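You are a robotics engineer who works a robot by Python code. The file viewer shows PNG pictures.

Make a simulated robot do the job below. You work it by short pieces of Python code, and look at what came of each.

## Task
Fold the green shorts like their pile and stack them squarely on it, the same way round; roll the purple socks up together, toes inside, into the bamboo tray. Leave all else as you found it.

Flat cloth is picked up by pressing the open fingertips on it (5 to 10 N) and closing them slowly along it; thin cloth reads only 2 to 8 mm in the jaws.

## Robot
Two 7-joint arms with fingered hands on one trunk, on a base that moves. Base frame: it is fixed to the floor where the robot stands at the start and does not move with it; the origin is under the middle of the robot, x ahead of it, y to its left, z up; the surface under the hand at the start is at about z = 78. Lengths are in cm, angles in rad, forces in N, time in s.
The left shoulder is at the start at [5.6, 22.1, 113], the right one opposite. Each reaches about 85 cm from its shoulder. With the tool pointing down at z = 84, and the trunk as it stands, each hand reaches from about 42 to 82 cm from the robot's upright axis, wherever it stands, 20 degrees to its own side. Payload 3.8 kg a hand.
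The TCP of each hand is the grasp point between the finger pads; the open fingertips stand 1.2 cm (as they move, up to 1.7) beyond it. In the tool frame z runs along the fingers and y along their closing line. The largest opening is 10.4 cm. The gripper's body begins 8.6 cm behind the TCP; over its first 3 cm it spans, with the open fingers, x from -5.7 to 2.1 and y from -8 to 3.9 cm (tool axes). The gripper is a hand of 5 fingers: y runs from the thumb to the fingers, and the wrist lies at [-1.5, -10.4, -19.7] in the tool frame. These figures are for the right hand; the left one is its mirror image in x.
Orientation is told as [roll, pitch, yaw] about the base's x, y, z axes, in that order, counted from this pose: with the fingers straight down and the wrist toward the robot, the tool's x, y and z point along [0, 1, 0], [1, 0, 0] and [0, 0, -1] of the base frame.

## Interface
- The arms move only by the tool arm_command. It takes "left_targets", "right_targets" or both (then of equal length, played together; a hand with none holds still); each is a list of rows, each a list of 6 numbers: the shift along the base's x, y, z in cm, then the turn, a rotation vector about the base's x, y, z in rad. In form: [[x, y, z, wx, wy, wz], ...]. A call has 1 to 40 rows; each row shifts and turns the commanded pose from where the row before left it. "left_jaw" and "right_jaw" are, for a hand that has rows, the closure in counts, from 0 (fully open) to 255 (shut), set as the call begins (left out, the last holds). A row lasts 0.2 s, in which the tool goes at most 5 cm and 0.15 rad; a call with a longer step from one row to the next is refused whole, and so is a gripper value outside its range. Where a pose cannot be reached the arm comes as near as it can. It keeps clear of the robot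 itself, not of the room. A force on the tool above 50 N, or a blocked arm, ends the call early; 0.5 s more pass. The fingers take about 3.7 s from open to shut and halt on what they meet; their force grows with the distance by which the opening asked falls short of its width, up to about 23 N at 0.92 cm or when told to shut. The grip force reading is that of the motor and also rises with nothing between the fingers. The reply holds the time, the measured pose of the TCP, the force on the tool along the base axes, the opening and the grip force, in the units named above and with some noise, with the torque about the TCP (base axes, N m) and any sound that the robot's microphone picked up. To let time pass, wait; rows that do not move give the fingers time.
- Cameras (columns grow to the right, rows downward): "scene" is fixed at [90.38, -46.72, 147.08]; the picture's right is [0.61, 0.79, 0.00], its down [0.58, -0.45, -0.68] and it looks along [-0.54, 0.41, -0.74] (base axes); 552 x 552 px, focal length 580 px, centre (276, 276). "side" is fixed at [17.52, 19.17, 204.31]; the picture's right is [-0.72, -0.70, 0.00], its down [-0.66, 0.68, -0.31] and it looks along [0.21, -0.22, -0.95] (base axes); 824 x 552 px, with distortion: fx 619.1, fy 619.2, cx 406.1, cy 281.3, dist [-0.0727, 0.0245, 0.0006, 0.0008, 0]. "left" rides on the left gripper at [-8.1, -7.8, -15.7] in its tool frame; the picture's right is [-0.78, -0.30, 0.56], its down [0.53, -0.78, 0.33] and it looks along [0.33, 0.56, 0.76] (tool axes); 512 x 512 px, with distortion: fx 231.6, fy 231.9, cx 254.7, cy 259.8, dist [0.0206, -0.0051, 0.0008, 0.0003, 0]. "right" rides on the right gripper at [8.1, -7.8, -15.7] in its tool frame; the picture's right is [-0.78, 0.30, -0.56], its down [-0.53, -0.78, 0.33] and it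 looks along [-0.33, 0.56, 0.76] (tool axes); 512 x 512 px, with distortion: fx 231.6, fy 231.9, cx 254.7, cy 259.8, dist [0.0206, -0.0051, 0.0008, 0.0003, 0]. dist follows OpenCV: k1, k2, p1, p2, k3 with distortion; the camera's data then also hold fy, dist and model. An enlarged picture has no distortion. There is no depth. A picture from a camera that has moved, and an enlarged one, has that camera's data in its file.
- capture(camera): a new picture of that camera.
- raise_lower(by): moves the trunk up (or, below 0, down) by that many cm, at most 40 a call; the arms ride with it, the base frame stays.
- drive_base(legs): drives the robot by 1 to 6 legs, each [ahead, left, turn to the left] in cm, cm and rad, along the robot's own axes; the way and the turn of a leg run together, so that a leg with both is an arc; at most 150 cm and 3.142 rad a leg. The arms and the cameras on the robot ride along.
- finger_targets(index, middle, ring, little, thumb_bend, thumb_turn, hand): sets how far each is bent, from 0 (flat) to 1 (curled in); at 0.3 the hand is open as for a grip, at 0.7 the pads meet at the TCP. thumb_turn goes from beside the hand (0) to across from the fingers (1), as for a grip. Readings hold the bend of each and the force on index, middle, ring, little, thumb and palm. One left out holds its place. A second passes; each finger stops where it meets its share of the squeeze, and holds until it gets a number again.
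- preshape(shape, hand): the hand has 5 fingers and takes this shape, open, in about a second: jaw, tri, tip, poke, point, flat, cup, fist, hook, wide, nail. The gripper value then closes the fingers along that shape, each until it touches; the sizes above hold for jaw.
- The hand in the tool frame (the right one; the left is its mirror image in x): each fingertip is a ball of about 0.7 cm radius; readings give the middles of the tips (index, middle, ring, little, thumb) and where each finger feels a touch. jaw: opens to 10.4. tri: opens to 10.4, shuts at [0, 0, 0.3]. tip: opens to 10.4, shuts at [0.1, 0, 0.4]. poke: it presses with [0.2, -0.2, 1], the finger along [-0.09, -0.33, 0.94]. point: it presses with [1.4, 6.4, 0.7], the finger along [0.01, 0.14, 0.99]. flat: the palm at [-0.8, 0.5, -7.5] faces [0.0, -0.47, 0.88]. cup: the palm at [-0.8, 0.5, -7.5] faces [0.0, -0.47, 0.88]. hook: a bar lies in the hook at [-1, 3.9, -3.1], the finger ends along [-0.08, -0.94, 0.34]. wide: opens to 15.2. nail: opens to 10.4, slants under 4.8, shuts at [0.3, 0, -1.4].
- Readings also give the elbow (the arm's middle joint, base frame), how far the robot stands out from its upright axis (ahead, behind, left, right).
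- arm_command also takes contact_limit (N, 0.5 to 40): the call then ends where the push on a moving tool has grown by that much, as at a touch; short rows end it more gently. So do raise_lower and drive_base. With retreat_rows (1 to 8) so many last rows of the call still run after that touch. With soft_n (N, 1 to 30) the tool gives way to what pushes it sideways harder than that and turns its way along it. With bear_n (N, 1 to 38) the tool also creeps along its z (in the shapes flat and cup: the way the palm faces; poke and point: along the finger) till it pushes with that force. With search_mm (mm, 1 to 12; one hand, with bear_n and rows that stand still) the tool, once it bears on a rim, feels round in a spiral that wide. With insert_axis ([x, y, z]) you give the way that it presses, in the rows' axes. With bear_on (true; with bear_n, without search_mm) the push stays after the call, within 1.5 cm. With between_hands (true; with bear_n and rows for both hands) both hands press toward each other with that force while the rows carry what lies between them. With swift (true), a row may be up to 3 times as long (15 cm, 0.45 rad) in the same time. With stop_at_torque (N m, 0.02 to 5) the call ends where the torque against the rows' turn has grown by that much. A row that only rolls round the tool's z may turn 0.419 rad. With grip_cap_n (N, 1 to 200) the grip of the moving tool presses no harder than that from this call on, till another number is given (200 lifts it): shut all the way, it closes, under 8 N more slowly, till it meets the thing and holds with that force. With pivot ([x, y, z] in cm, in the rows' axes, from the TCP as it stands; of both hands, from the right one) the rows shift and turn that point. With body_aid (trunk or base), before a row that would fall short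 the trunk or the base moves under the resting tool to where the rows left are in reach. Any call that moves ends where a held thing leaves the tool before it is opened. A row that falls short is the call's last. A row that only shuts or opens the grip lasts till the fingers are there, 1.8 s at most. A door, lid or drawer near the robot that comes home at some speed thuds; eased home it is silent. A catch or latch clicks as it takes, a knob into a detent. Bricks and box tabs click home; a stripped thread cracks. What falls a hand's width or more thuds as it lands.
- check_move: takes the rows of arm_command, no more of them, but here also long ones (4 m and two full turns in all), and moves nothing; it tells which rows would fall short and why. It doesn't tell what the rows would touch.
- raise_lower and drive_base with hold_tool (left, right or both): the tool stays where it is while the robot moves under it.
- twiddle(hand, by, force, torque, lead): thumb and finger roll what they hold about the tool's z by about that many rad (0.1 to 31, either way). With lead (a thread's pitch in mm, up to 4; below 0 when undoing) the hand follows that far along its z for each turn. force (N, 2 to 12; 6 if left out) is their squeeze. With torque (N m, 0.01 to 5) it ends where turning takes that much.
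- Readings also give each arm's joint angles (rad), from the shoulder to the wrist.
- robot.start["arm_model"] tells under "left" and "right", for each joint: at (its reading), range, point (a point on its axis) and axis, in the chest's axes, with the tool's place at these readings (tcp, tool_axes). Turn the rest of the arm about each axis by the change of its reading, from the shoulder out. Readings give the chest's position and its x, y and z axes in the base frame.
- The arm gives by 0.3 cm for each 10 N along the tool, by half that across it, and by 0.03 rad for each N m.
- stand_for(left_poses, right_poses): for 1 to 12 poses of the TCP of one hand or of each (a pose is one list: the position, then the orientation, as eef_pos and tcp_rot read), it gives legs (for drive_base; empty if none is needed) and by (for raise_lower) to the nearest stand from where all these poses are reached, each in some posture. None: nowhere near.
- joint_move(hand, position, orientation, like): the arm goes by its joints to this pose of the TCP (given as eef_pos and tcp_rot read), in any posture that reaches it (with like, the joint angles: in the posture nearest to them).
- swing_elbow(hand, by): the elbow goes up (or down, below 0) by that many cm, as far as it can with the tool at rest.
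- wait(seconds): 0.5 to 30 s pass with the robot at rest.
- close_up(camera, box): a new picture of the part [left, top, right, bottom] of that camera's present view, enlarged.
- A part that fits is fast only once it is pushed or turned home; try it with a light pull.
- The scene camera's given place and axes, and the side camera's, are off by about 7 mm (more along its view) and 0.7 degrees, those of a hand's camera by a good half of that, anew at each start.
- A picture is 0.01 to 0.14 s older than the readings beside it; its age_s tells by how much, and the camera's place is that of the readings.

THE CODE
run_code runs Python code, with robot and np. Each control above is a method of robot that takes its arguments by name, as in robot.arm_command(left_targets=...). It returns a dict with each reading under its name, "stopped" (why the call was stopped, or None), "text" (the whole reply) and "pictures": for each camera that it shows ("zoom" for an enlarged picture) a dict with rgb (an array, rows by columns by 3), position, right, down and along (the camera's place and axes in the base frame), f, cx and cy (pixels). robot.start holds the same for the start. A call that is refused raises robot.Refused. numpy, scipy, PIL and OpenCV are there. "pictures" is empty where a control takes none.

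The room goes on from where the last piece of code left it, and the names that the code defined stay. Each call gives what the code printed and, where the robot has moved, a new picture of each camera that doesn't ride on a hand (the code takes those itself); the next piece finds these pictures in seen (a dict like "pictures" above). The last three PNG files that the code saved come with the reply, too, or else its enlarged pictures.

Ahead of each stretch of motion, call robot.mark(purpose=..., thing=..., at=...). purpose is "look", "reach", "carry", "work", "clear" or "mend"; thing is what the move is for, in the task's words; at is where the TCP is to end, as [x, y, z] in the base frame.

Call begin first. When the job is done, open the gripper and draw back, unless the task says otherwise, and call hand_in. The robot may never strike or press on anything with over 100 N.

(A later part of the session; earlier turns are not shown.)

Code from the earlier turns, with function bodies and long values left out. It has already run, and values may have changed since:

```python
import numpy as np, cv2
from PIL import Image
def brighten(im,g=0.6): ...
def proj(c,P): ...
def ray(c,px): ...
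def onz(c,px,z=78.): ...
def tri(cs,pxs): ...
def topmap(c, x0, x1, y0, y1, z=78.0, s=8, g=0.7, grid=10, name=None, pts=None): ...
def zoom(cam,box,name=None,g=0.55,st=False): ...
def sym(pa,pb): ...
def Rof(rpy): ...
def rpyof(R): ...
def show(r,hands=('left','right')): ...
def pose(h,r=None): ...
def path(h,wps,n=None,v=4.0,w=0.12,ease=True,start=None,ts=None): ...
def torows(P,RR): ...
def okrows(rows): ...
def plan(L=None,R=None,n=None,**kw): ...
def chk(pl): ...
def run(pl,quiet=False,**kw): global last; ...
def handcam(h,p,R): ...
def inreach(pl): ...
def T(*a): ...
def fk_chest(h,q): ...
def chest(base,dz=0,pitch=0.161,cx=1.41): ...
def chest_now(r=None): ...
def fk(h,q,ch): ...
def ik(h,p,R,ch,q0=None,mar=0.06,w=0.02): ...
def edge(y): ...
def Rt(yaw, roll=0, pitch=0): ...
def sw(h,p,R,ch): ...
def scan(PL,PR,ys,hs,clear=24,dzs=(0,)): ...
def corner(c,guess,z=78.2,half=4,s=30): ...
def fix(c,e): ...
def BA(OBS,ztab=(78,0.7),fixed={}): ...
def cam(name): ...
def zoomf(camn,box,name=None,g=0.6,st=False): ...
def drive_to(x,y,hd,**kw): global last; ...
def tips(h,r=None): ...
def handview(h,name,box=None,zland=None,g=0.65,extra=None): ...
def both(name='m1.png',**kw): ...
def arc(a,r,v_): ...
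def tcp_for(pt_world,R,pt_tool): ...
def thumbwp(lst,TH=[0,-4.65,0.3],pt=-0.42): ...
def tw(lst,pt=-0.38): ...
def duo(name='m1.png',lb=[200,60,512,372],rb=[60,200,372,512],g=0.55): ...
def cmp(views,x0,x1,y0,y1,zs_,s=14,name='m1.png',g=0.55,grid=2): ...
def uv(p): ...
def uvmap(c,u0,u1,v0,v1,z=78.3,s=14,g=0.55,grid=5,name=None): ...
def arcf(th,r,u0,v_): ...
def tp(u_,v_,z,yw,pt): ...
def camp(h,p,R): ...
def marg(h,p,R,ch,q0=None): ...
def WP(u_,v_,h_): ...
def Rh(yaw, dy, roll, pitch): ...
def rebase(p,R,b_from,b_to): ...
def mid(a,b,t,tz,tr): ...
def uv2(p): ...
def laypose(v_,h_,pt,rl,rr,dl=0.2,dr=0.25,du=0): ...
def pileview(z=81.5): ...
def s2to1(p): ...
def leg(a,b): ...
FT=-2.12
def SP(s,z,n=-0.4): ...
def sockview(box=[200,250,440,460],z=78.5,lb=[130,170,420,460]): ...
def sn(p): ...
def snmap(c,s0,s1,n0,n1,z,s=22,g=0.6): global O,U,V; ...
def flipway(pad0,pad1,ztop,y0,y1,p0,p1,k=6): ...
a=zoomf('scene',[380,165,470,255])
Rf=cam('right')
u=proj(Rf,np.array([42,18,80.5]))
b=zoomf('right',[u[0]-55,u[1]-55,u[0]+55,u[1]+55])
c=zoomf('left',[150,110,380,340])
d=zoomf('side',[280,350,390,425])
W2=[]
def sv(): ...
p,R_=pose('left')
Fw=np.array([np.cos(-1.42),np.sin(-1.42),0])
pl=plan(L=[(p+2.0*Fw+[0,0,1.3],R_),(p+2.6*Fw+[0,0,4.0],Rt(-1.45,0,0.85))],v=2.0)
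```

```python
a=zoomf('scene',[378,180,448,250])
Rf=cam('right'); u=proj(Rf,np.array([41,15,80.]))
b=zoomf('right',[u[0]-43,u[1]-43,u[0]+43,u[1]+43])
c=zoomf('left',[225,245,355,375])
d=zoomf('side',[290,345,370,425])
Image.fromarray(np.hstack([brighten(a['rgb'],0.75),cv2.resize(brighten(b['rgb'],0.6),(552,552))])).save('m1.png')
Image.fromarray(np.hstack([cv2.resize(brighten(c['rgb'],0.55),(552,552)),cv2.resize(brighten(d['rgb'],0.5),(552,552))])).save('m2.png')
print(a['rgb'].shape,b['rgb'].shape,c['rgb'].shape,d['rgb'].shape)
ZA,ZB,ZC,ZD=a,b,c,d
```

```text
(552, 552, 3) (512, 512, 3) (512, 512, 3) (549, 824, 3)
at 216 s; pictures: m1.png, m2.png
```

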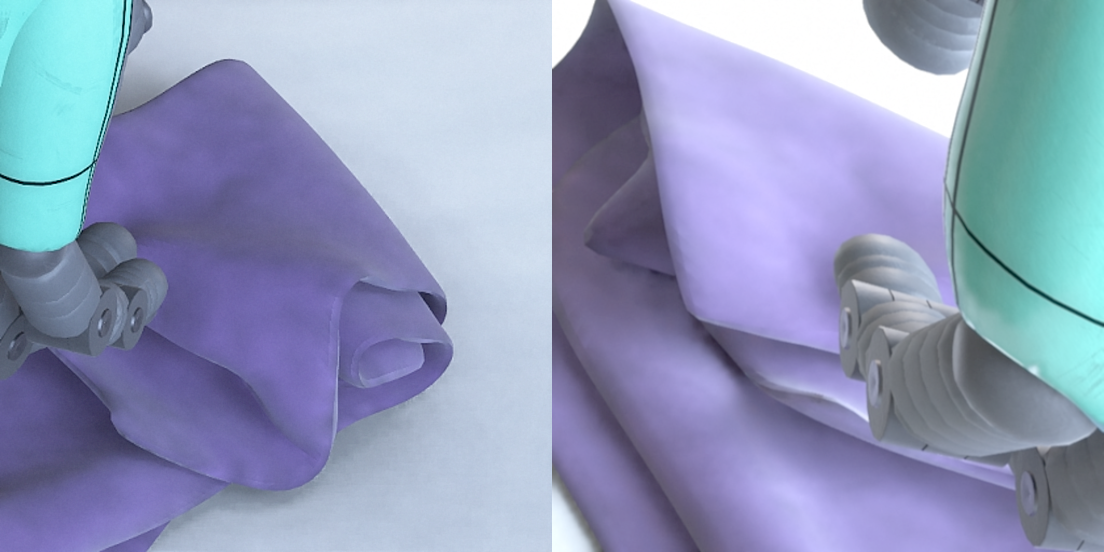

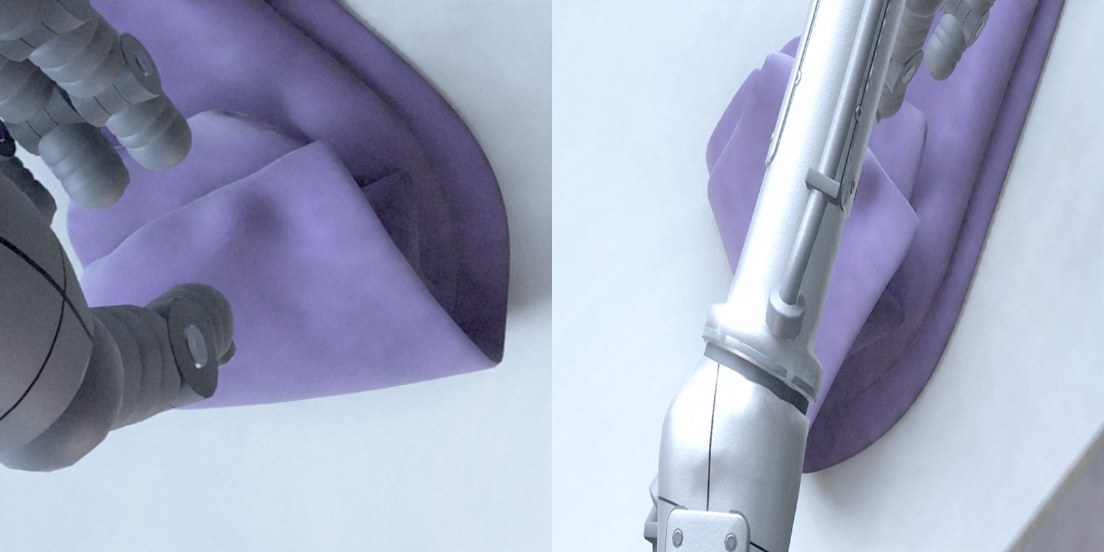

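```python
d=zoomf('side',[345,280,415,350]); 
Rf=cam('right'); u=proj(Rf,np.array([46,0,78.5])); print(u)
b=zoomf('right',[u[0]-55,u[1]-55,u[0]+55,u[1]+55])
Lf=cam('left'); u=proj(Lf,np.array([46,0,78.5])); print(u)
c=zoomf('left',[u[0]-45,u[1]-45,u[0]+45,u[1]+45])
Image.fromarray(np.hstack([topmap(b,39,54,-7,8,z=78.3,s=36,grid=2),topmap(c,39,54,-7,8,z=78.3,s=36,grid=2)])).save('m1.png')
Image.fromarray(np.hstack([brighten(b['rgb'],0.6),brighten(c['rgb'],0.6)])).save('m2.png')
for yw in (1.5,1.8):
  for ptop in (0,-0.5):
    for wp in ([(np.array([45.6,-2,83]),Rt(yw,0,0)),(np.array([45.6,-2,78.8]),Rt(yw,0,0)),(np.array([45,18,104]),Rt(yw-0.1,0,ptop*0.7)),(np.array([48,32,118]),Rt(1.5,0,ptop))],):
        pl=plan(R=wp,v=8,w=0.3)
        print(yw,ptop,len(pl['right_targets']),robot.check_move(**pl)['text'][:300])
```

```text
[138.52819882 251.0288905 ]
[180.22572817 196.00762896]
1.5 0 23 right hand would fall short: row 12, 13, 14, 15, 16, 17, 18, 19, 20, 21, 22, 23 (row 12: the arm would meet the other arm; short by 4.1 cm and 0.017 rad; no clear posture reaches the last pose from here; it does with the base 7.1 cm ahead and 7.1 to the left; it does with the tool turned by [0.349, 
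1.5 -0.5 23 right hand would fall short: row 12, 13, 14, 15, 16, 17, 18, 19, 20, 21, 22, 23 (row 12: the arm would meet the other arm; short by 1.5 cm and 0.017 rad; another posture of the arm reaches the last pose; with body_aid the robot looks for a place from which the rows are in reach)
right fingertips at 
1.8 0 25 right hand would fall short: row 14, 15, 16, 17, 18, 19, 20, 21, 22, 23, 24, 25 (row 14: the arm would meet the other arm; short by 3.6 cm and 0.017 rad; no clear posture reaches the last pose from here; it does with the base 7.1 cm ahead and 7.1 to the left; it does with the tool turned by [0.349, 
1.8 -0.5 25 right hand would fall short: row 14, 15, 16, 17, 18, 19, 20, 21, 22, 23, 24, 25 (row 14: the arm would meet the other arm; short by 0.7 cm and 0.0 rad; another posture of the arm reaches the last pose; with body_aid the robot looks for a place from which the rows are in reach)
right fingertips at th
at 216 s; pictures: scene, side, m1.png, m2.png
```

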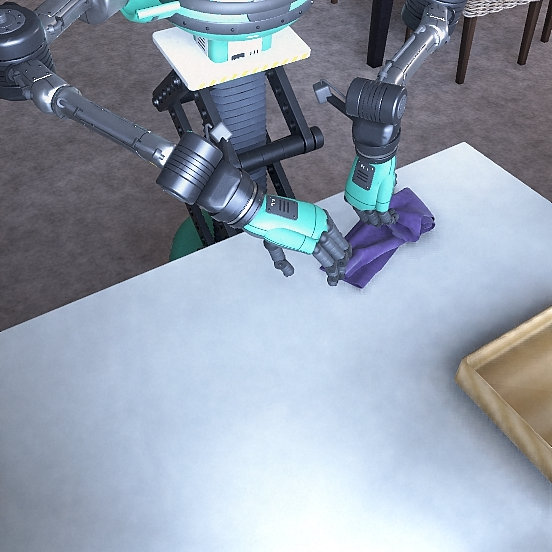

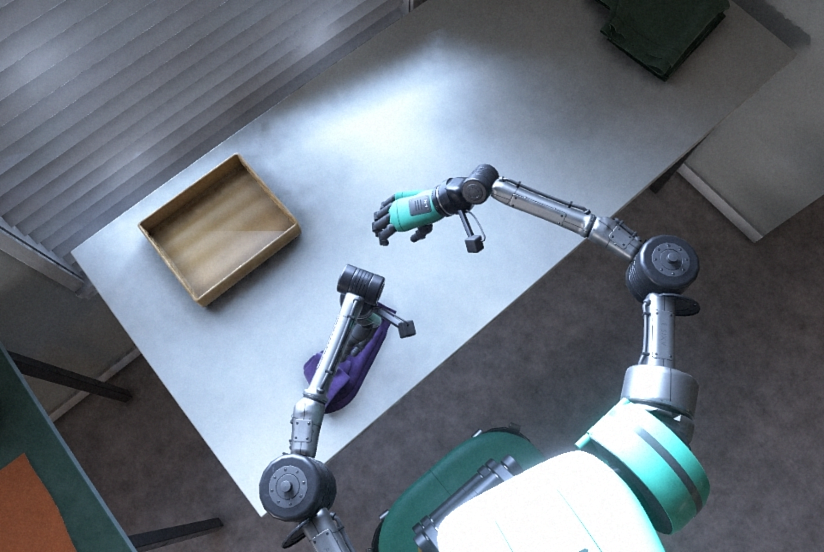

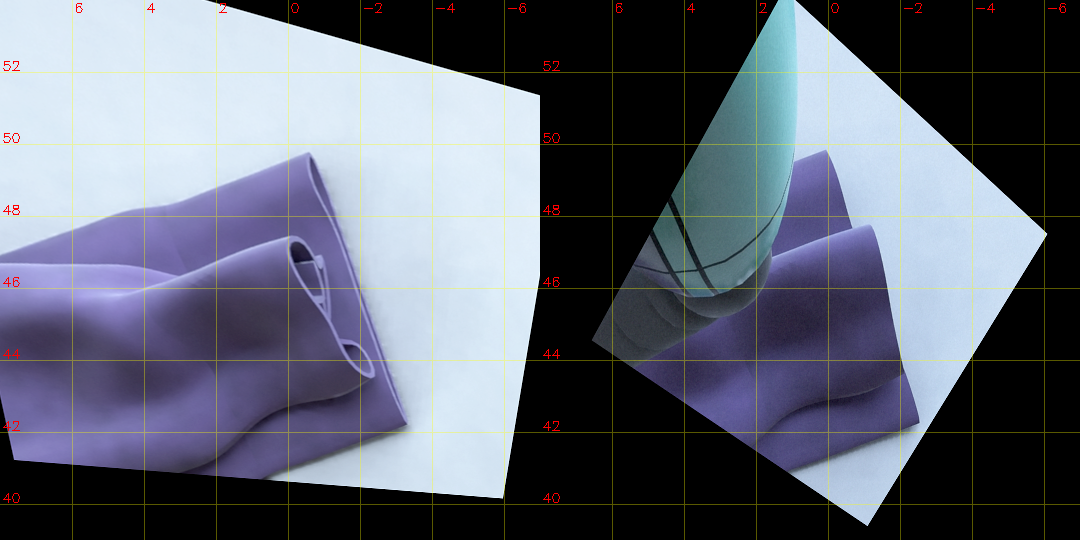

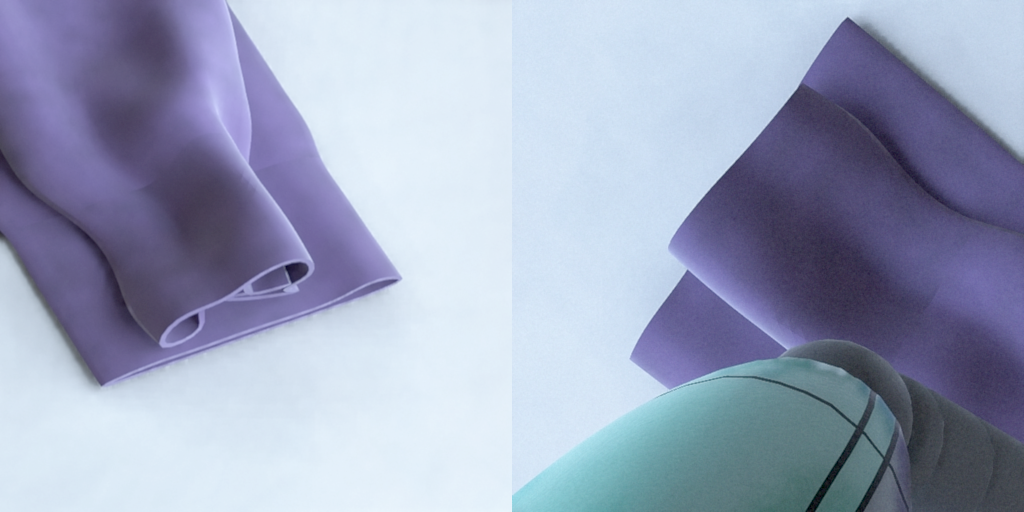

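```python
YC=1.9; Uc=np.array([np.cos(YC),np.sin(YC),0])
pc=np.array([45.4,-1.8,0])+1.15*Uc
Rc=Rt(YC,0,-0.1)
LW=[(np.array([44,22,89.]),Rt(-1.75,0,0.4)),(np.array([52,43,88.]),Rt(FT,0,-0.2))]
RW=[(np.array([47.5,-6,87.]),Rt(1.4,0,-0.15)),(pc+[0,0,81.8],Rc)]
pl=plan(L=LW,R=RW); print(len(pl['left_targets'])); print(robot.check_move(**pl)['text'][:700])
for ptop,top in ((-0.6,[48,32,117]),(-0.8,[48,32,117]),(-0.6,[47,30,120])):
    pl=plan(L=[LW[0],LW[1],(LW[1][0]+[0,0,.01],None),(LW[1][0],None),(LW[1][0]+[0,0,.01],None)],R=RW+[(pc+[0,0,78.8],Rc),(np.array([45,17,103]),Rt(1.7,0,ptop*0.7)),(np.array(top),Rt(1.55,0,ptop))],v=8,w=0.3,ts=np.array([.15,.35,.42,.75,1.]))
    print(ptop,len(pl['left_targets']),robot.check_move(**pl)['text'][:400])
```

```text
14
left hand would fall short: row 13, 14 (row 13: joint 6 at its end (1 is at the shoulder); short by 0.4 cm and 0.017 rad; the last pose is in reach with the trunk moved by -5.0 cm; with body_aid the robot looks for a place from which the rows are in reach)
left fingertips at the last pose, as now bent (base frame): [[50.5, 41.7, 88.0], [51.9, 40.8, 88.0], [53.4, 39.9, 88.4], [54.7, 39.2, 89.6], [53.0, 44.6, 87.3]]
right fingertips at the last pose, as now bent (base frame): [[43.5, 1.9, 81.7], [45.1, 2.3, 81.7], [46.7, 2.9, 82.1], [48.1, 3.5, 83.3], [45.9, -3.5, 81.2]]
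-0.6 35 left hand would fall short: row 13 (row 13: joint 6 at its end (1 is at the shoulder); short by 0.9 cm and 0.087 rad; the last pose is in reach with the trunk moved by -5.0 cm; with body_aid the robot looks for a place from which the rows are in reach)
left fingertips at the last pose, as now bent (base frame): [[50.5, 41.7, 88.0], [51.9, 40.8, 88.0], [53.4, 39.9, 88.5], [54.7, 39.2, 89.7], [53.0,
-0.8 35 left hand would fall short: row 13 (row 13: joint 6 at its end (1 is at the shoulder); short by 0.9 cm and 0.087 rad; the last pose is in reach with the trunk moved by -5.0 cm; with body_aid the robot looks for a place from which the rows are in reach)
left fingertips at the last pose, as now bent (base frame): [[50.5, 41.7, 88.0], [51.9, 40.8, 88.0], [53.4, 39.9, 88.5], [54.7, 39.2, 89.7], [53.0,
-0.6 35 left hand would fall short: row 13 (row 13: joint 6 at its end (1 is at the shoulder); short by 0.9 cm and 0.087 rad; the last pose is in reach with the trunk moved by -5.0 cm; with body_aid the robot looks for a place from which the rows are in reach)
left fingertips at the last pose, as now bent (base frame): [[50.5, 41.7, 88.0], [51.9, 40.8, 88.0], [53.4, 39.9, 88.5], [54.7, 39.2, 89.7], [53.0,
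at 216 s; pictures: scene, side
```

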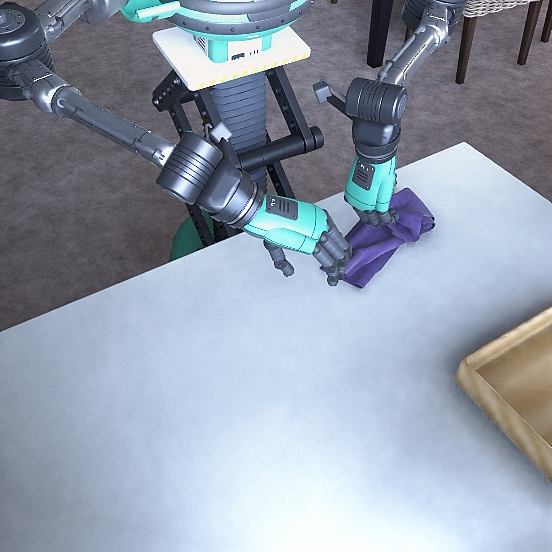

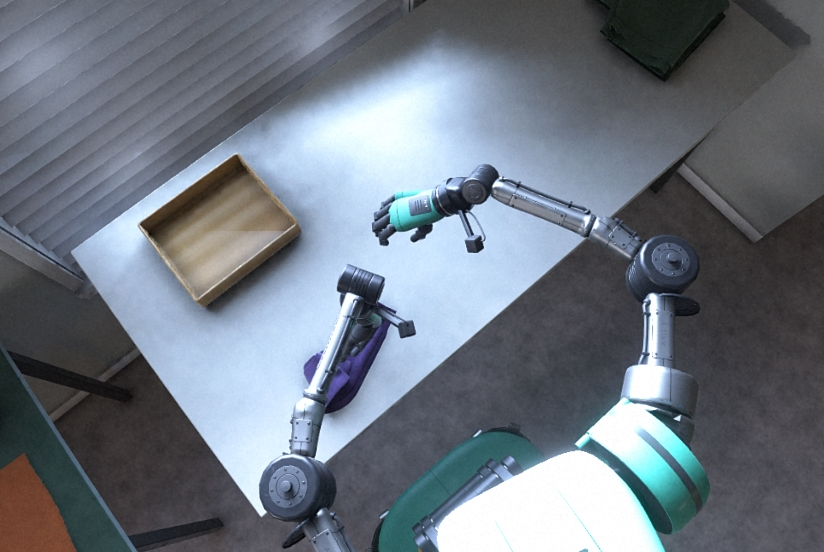

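```python
LW=[(np.array([44,22,88.]),Rt(-1.7,0,0.4)),(np.array([50.5,42,86.]),Rt(-1.92,0,-0.15))]
pl=plan(L=LW,R=RW)
if inreach(pl):
    robot.mark(purpose='mend',thing='purple socks: a toe slipped out of the roll, take both cuffs to let them hang straight',at=[float(x) for x in pc+[0,0,78.8]])
    r=run(pl,right_jaw=180,left_jaw=200)
    print(np.round(tips('right'),1))
    d=zoomf('side',[270,285,420,435]); a=zoomf('scene',[378,180,448,250])
    Rf=cam('right'); u=proj(Rf,np.array([45.6,-1,78.5])); b=zoomf('right',[u[0]-70,u[1]-70,u[0]+70,u[1]+70])
    im=np.ascontiguousarray(brighten(b['rgb'],0.6))
    for t in tips('right'):
        q=proj(b,np.array([t[0],t[1],78.0])); cv2.circle(im,(int(q[0]),int(q[1])),5,(255,0,0),1)
    Image.fromarray(np.hstack([brighten(a['rgb'],0.75),cv2.resize(im,(552,552))])).save('m1.png')
    Image.fromarray(topmap(d,30,56,-8,28,z=79,s=22,grid=2)).save('m2.png')
```

```text
t 219.1 stopped None base [-8.17, 15.5, -0.1]
left pos [50.53, 42.01, 86.01] rot [0.007, -0.155, -1.923] F [-0.2, -0.9, -0.5] w 2.28 gf 0.0 ff [0.0, 0.0, 0.0, 0.0, 0.0, 0.1]
   q [1.344, 0.716, -0.979, 0.719, 1.908, -1.796, -1.819] elbow [23.6, 51.99, 105.51]
right pos [45.02, -0.73, 81.79] rot [0.0, -0.1, 1.901] F [0.3, 0.4, -0.3] w 2.79 gf 0.0 ff [0.0, 0.0, 0.1, 0.0, 0.0, 0.0]
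   q [1.475, 0.532, -1.499, 1.025, 2.169, -1.401, -1.635] elbow [19.51, -21.81, 106.28]
[[43.8  1.2 81.6]
 [45.4  1.8 81.7]
 [47.   2.4 82. ]
 [48.3  2.9 83.2]
 [45.7 -2.9 81.2]]
at 219 s; pictures: scene, side, m1.png, m2.png
```

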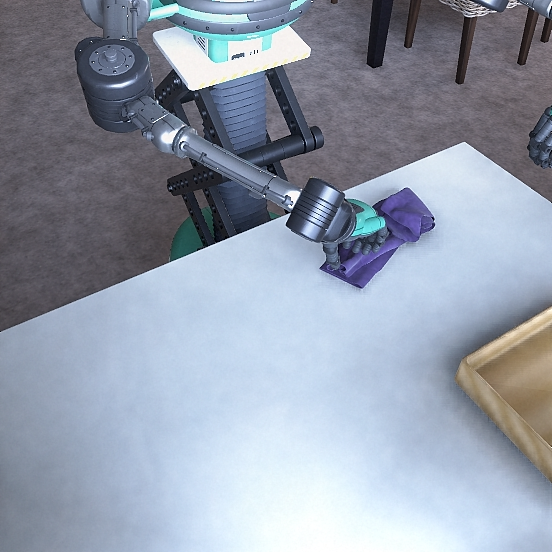

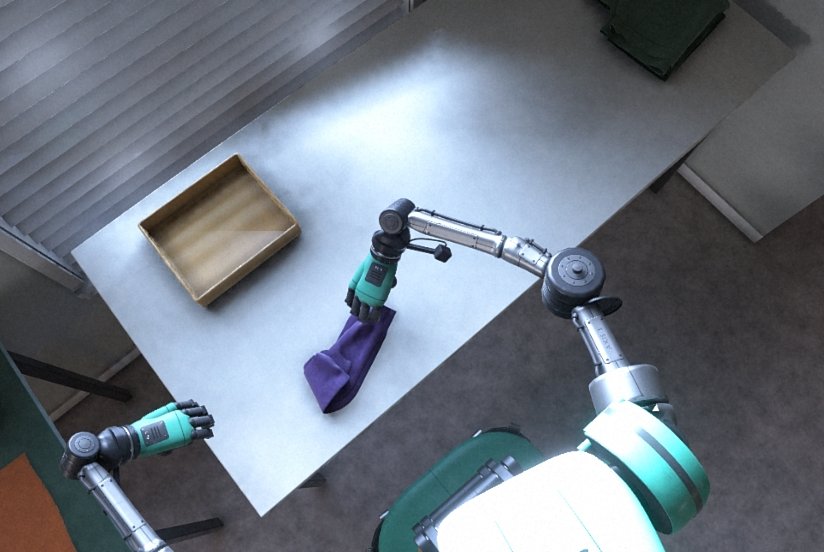

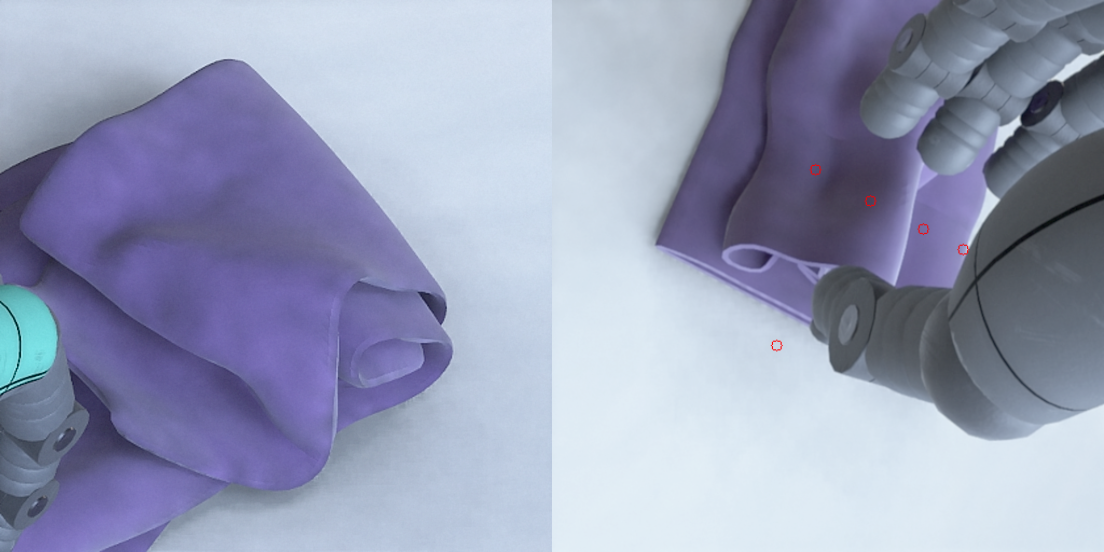

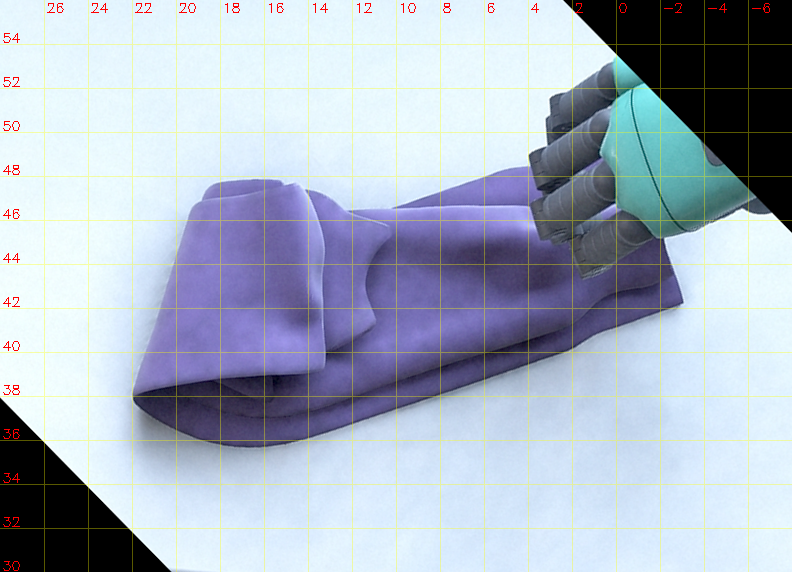

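```python
p,R_=pose('right')
pl=plan(R=[(np.array([p[0]+0.1,p[1],79.6]),Rt(YC,0,-0.05))],n=4)
r=run(pl,quiet=True)
r=robot.arm_command(right_targets=[[0.]*6]*5,bear_n=6); last=r; show(r,['right'])
r=robot.arm_command(right_targets=[[0.]*6]*8,bear_n=6,right_jaw=255); last=r; show(r,['right'])
print(np.round(tips('right'),1))
p,R_=pose('right')
pl=plan(R=[(p+[0,0.5,3],R_),(p+[-0.5,2.5,8.5],Rt(YC-0.03,0,-0.15))],v=2.5)
if inreach(pl):
    r=run(pl)
    a=zoomf('scene',[300,170,450,320]); b=zoomf('right',[150,170,380,400]); c=cam('left')
    Image.fromarray(np.hstack([brighten(a['rgb'],0.75),cv2.resize(brighten(b['rgb'],0.6),(552,552))])).save('m1.png')
    Image.fromarray(brighten(c['rgb'],0.6)).save('m2.png')
```

```text
t 221.9 stopped None base [-8.17, 15.5, -0.1]
right pos [45.13, -0.66, 78.97] rot [-0.002, -0.052, 1.901] F [0.7, 0.6, 4.5] w 2.86 gf 0.1 ff [0.0, 0.0, 0.1, 0.0, 0.1, 0.0]
   q [1.468, 0.508, -1.56, 1.005, 2.154, -1.346, -1.656] elbow [19.8, -21.1, 105.79]
t 225.1 stopped None base [-8.17, 15.5, -0.1]
right pos [45.15, -0.63, 78.99] rot [-0.002, -0.052, 1.901] F [0.2, 0.8, 6.3] w 0.0 gf 23.3 ff [0.1, 0.1, 0.1, 0.0, 0.0, 0.0]
   q [1.468, 0.506, -1.56, 1.004, 2.154, -1.347, -1.656] elbow [19.8, -21.1, 105.79]
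[[44.4 -0.5 78.4]
 [45.9  0.6 78.8]
 [47.8  0.3 78.9]
 [49.1  0.9 80.2]
 [45.6 -0.9 78.7]]
t 227.6 stopped None base [-8.17, 15.5, -0.1]
right pos [44.55, 1.89, 87.02] rot [0.002, -0.15, 1.871] F [0.4, 0.5, -0.5] w 0.0 gf 23.0 ff [0.1, 0.0, 0.0, 0.0, 0.0, 0.0]
   q [1.545, 0.562, -1.487, 1.134, 2.232, -1.391, -1.51] elbow [19.5, -22.6, 108.1]
at 228 s; pictures: scene, side, m1.png, m2.png
```

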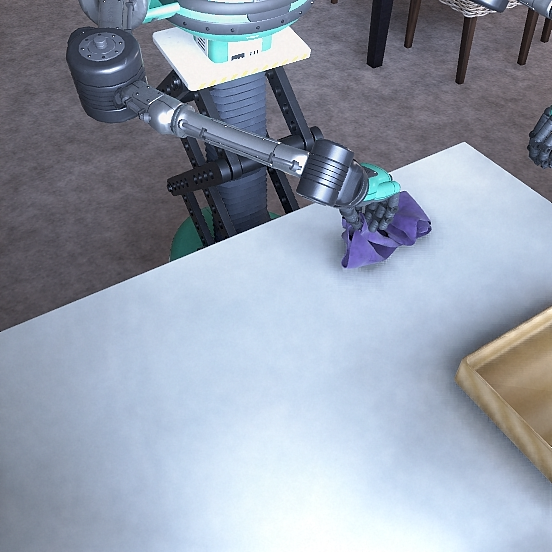

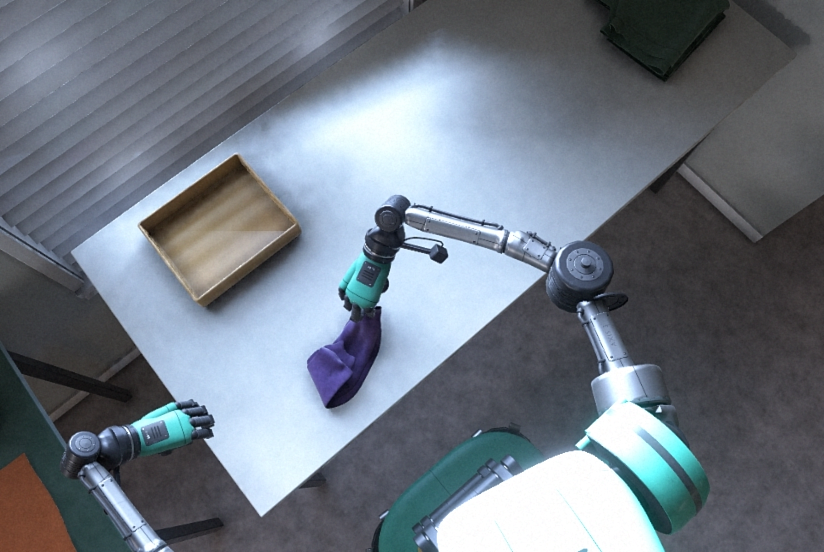

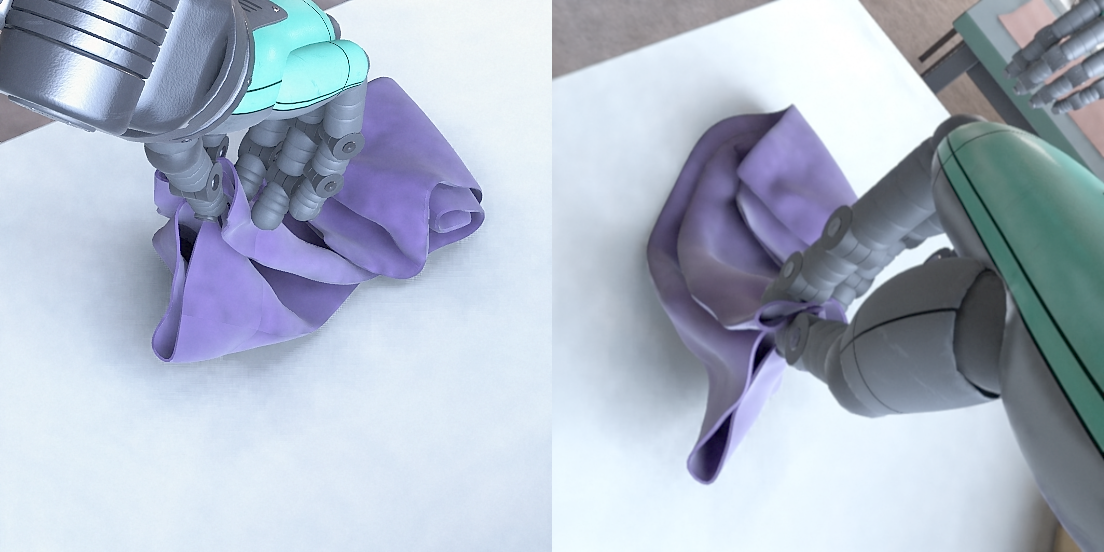

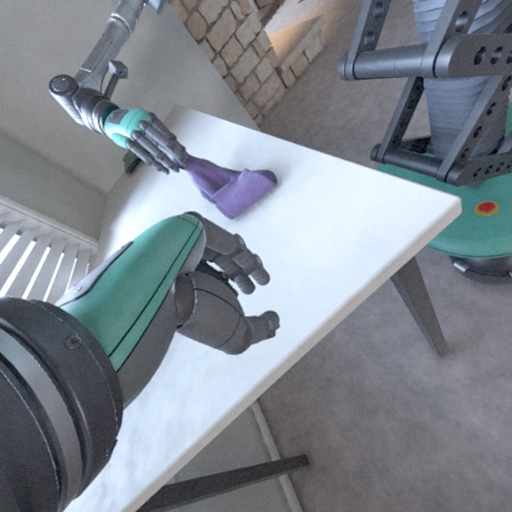

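```python
robot.mark(purpose='mend',thing='purple socks: let the loose wad unroll',at=[46.5,27,113])
pl=plan(R=[(np.array([44.5,12,97.]),Rt(1.78,0,-0.33)),(np.array([45.5,21,106.]),Rt(1.68,0,-0.5))],v=3.0)
def hv():
    a=zoomf('scene',[320,0,552,260]); b=cam('right'); c=cam('left')
    Image.fromarray(brighten(a['rgb'],0.75)).save('m1.png')
    Image.fromarray(np.hstack([brighten(b['rgb'],0.6),brighten(c['rgb'],0.6)])).save('m2.png')
if inreach(pl):
    r=run(pl); hv()
```

```text
t 230.5 stopped None base [-8.17, 15.5, -0.1]
right pos [45.53, 20.95, 106.07] rot [0.002, -0.497, 1.679] F [0.4, 0.3, -0.7] w 0.0 gf 23.7 ff [0.0, 0.0, 0.0, 0.0, 0.0, 0.0]
   q [1.691, 0.326, -1.321, 1.162, 2.41, -1.127, -1.094] elbow [22.92, -16.41, 112.28]
at 231 s; pictures: scene, side, m1.png, m2.png
```

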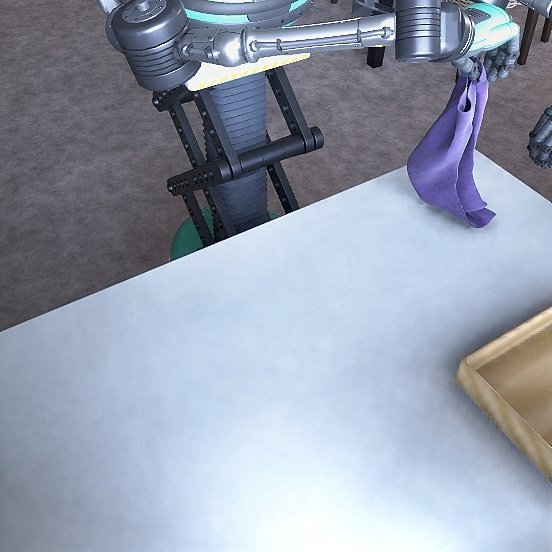

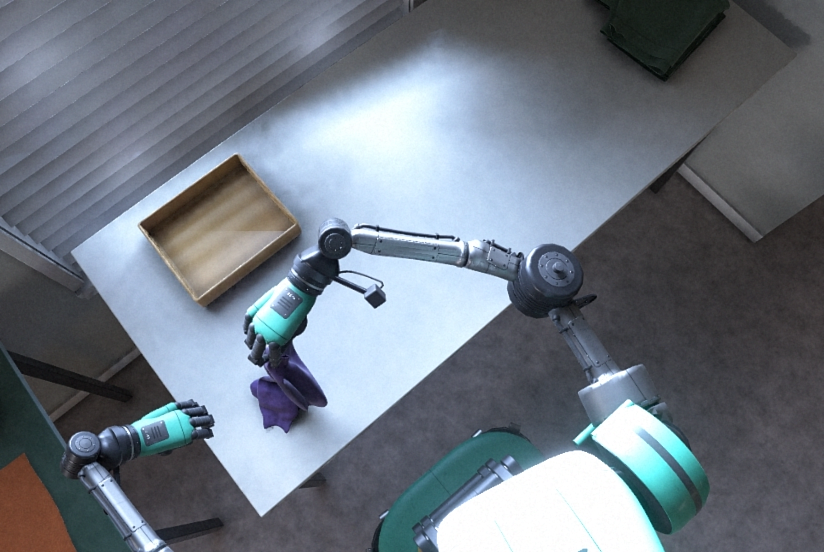

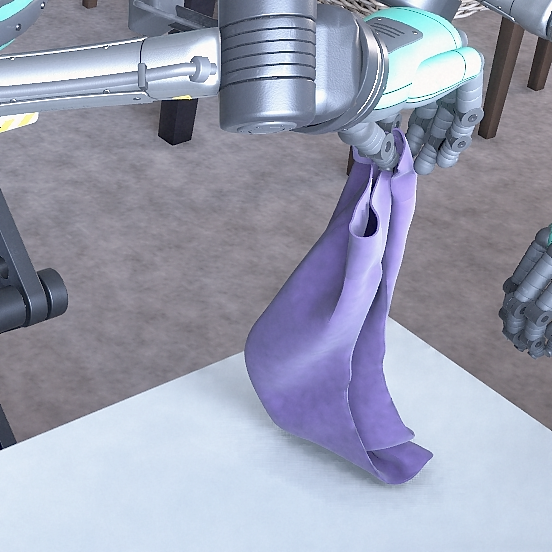

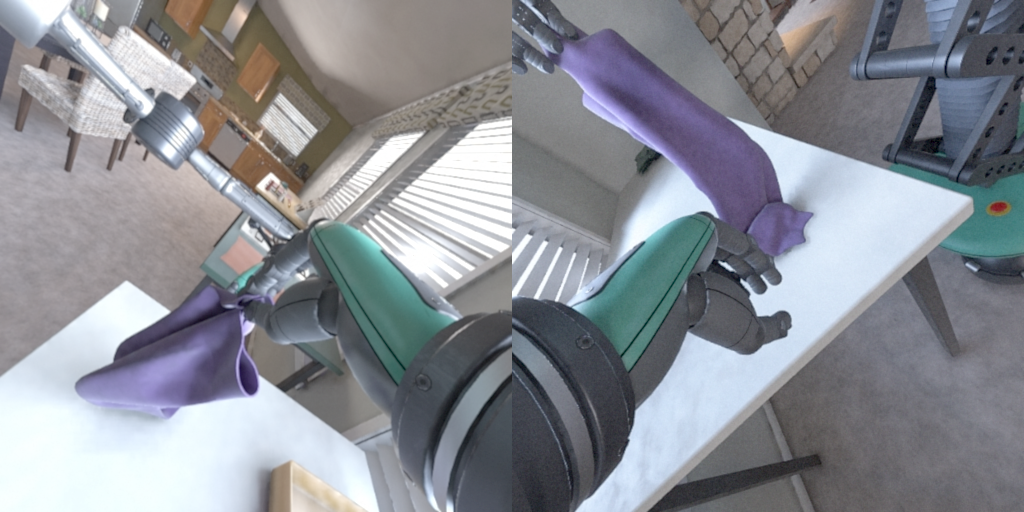

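```python
a=zoomf('scene',[420,160,510,250]); c=zoomf('left',[200,160,320,280]); d=zoomf('side',[235,350,345,450])
Image.fromarray(np.hstack([brighten(a['rgb'],0.7),cv2.resize(brighten(c['rgb'],0.55),(552,552))])).save('m1.png')
Image.fromarray(topmap(d,30,56,12,38,z=78.3,s=24,grid=2,g=0.5)).save('m2.png')
```

```text
at 231 s; pictures: m1.png, m2.png
```

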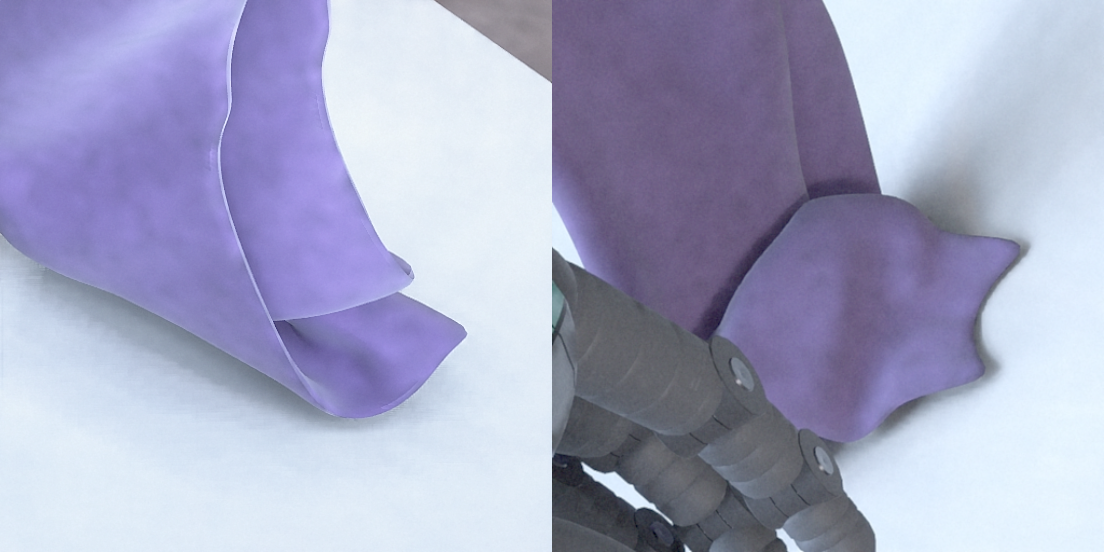

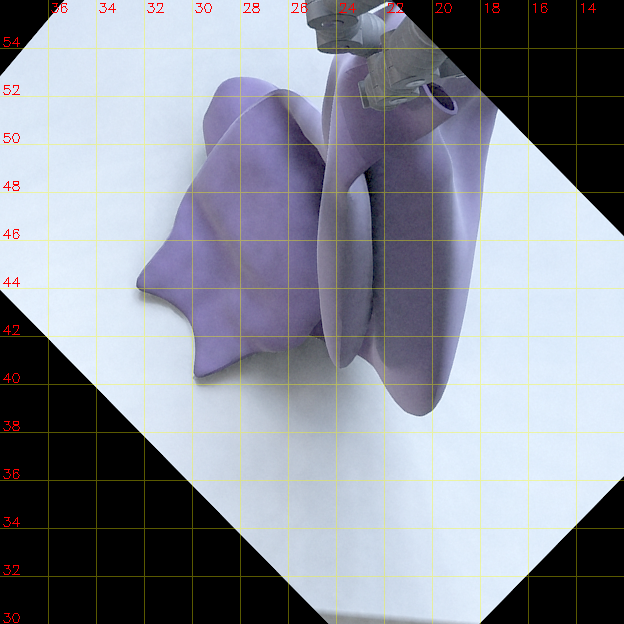

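```python
pl=plan(R=[(np.array([47,27.5,112.]),Rt(1.62,0,-0.6)),(np.array([48,30.5,117.]),Rt(1.6,0,-0.65))],v=2.5)
if inreach(pl):
    robot.mark(purpose='mend',thing='purple socks: let the loose wad unroll',at=[48,30.5,117])
    r=run(pl); hv()
    a=zoomf('scene',[420,70,552,240]); Image.fromarray(brighten(a['rgb'],0.7)).save('m1.png')
    c=zoomf('left',[40,0,340,300]); Image.fromarray(brighten(c['rgb'],0.55)).save('m3.png')
```

```text
t 233.1 stopped None base [-8.17, 15.5, -0.1]
right pos [48.04, 30.51, 116.94] rot [0.0, -0.649, 1.599] F [0.2, 0.7, -1.0] w 0.0 gf 23.3 ff [0.0, 0.0, 0.0, 0.1, 0.1, 0.1]
   q [1.824, 0.014, -1.218, 0.824, 2.428, -1.07, -1.014] elbow [24.21, -7.49, 116.61]
at 234 s; pictures: scene, side, m2.png, m1.png, m3.png
```

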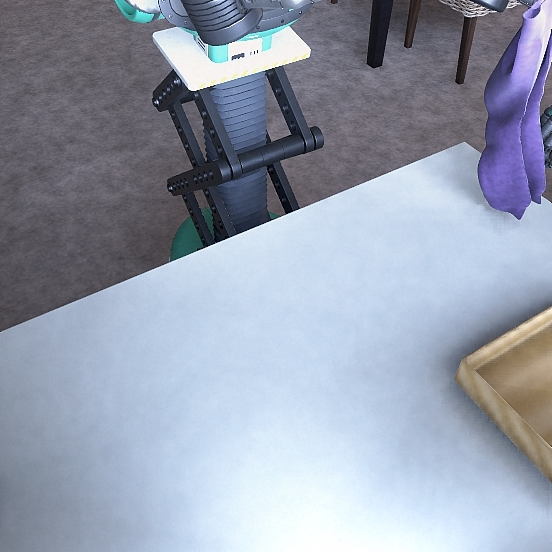

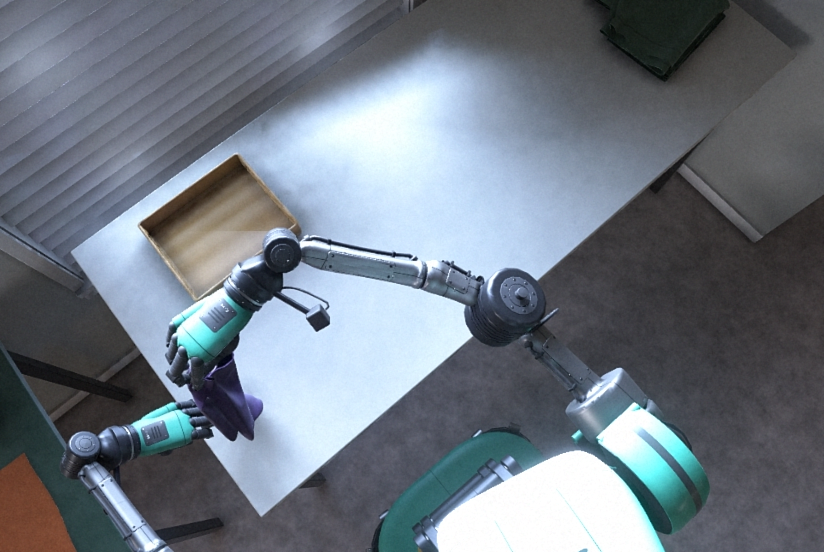

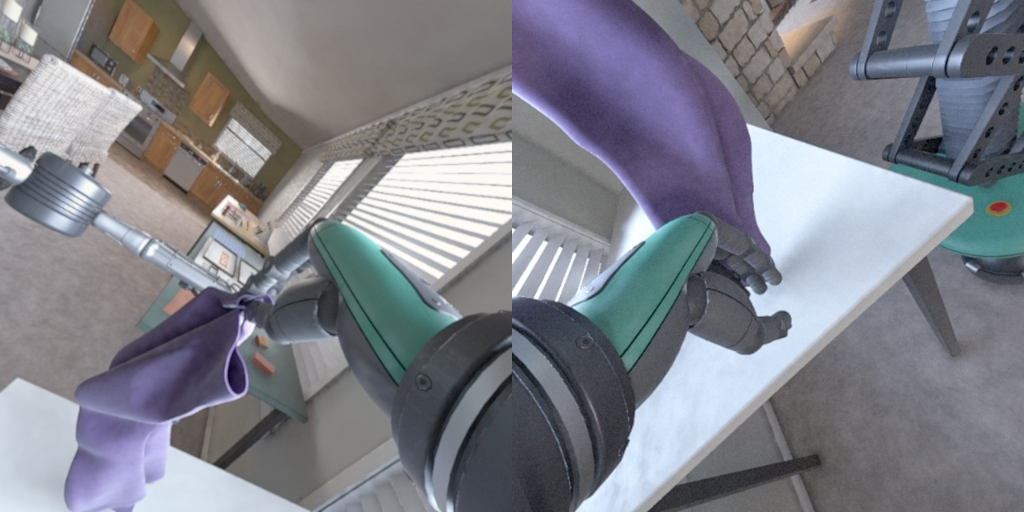

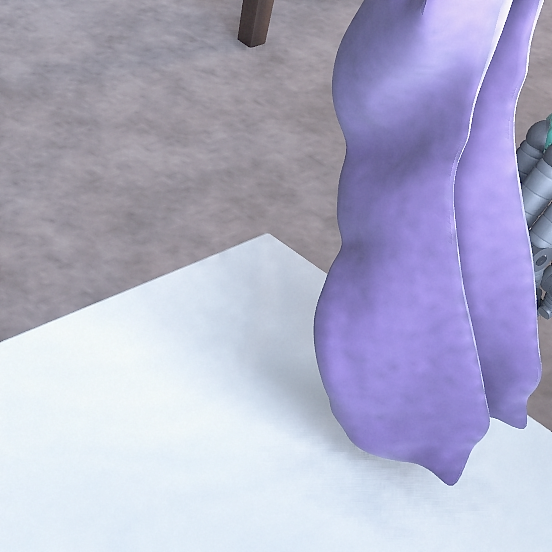

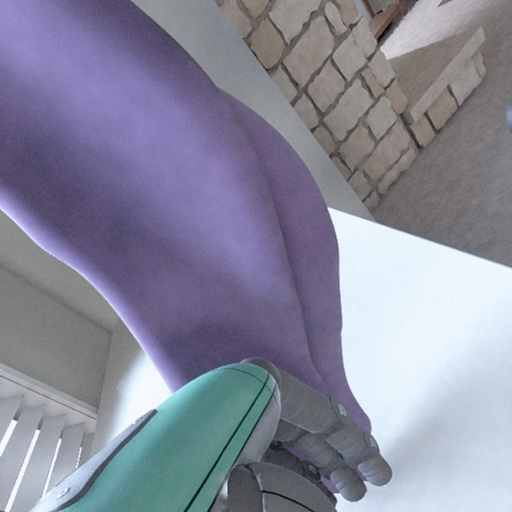

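```python
wp=[(np.array([47.8,28.6,113.8]),Rt(1.6,0,-0.62)),(np.array([47.3,20.8,106.]),Rt(1.65,0,-0.55)),(np.array([46.3,9.8,95.]),Rt(1.75,0,-0.5)),(np.array([45.8,0.,85.3]),Rt(1.85,0,-0.45)),(np.array([45.8,-5.2,80.8]),Rt(1.9,0,-0.45))]
pl=plan(R=wp,v=2.4)
print(len(pl['right_targets']))
def flat(zz=78.4,y0=-10,y1=38):
    d=zoomf('side',[220,260,440,460]); zc=zoomf('scene',[280,110,552,350])
    Image.fromarray(np.vstack([topmap(d,30,58,y0,y1,z=zz,s=17,grid=2,g=0.55),topmap(zc,30,58,y0,y1,z=zz,s=17,grid=2)])).save('m2.png')
    return d,zc
if inreach(pl):
    robot.mark(purpose='mend',thing='purple socks: lay the pair flat again',at=[45.8,-5.2,80.8])
    r=run(pl); flat()
    a=zoomf('scene',[290,150,530,330]); b=zoomf('right',[120,120,400,400]); 
    Image.fromarray(brighten(a['rgb'],0.75)).save('m1.png'); Image.fromarray(brighten(b['rgb'],0.6)).save('m3.png')
```

```text
27
27 rows: right hand would fall short: row 27 (row 27: the arm is stretched; short by 0.5 cm and 0.0 rad; the last pose is in reach with the trunk moved by -10.0 cm; with body_aid the robot looks for a place from which the rows are in reach)
right fingertips at the last pose, as now bent (base frame): [[45.0, -4.9, 80.6], [46.4, -4.0, 81.0], [48.4, -4.3, 80.8], [50.0, -4.2, 82.1], [46.2, -5.5, 80.5]]
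at 235 s; pictures: scene, side
```

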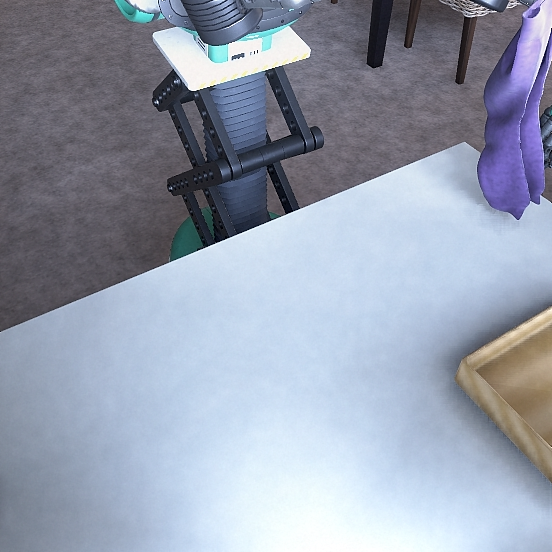

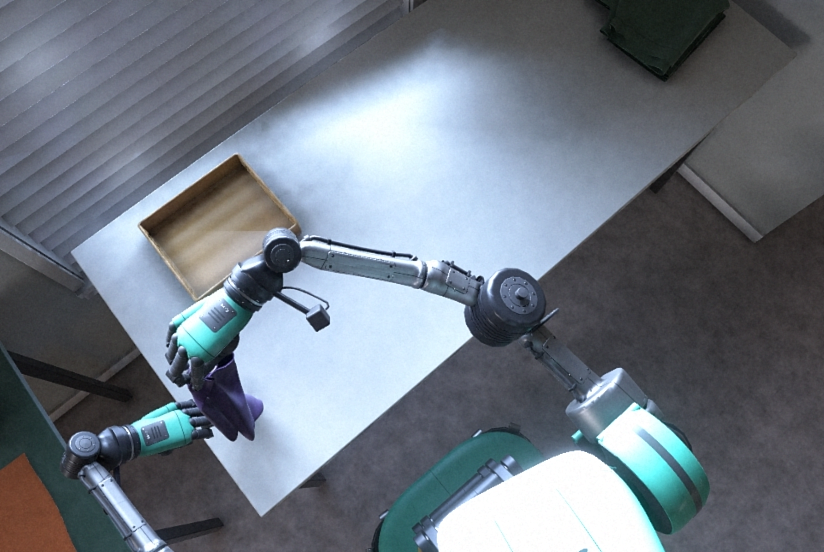

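```python
wp=[(np.array([47.8,28.6,113.8]),Rt(1.6,0,-0.62)),(np.array([47.2,20.8,106.]),Rt(1.65,0,-0.55)),(np.array([46.1,9.8,95.]),Rt(1.75,0,-0.45)),(np.array([45.3,0.,85.3]),Rt(1.85,0,-0.35)),(np.array([45.0,-5.2,81.0]),Rt(1.88,0,-0.3))]
pl=plan(R=wp,v=2.4)
if inreach(pl):
    robot.mark(purpose='mend',thing='purple socks: lay the pair flat again',at=[45.0,-5.2,81.0])
    r=run(pl); flat()
    a=zoomf('scene',[290,150,530,330]); b=zoomf('right',[120,120,400,400]); 
    Image.fromarray(brighten(a['rgb'],0.75)).save('m1.png'); Image.fromarray(brighten(b['rgb'],0.6)).save('m3.png')
```

```text
t 240.4 stopped None base [-8.17, 15.5, -0.1]
right pos [45.02, -5.22, 81.0] rot [0.0, -0.302, 1.878] F [0.4, 0.6, -0.2] w 0.0 gf 22.8 ff [0.0, 0.0, 0.1, 0.0, 0.0, 0.1]
   q [1.381, 0.517, -1.374, 0.759, 2.272, -1.587, -1.838] elbow [19.1, -21.31, 104.2]
at 240 s; pictures: scene, side, m2.png, m1.png, m3.png
```

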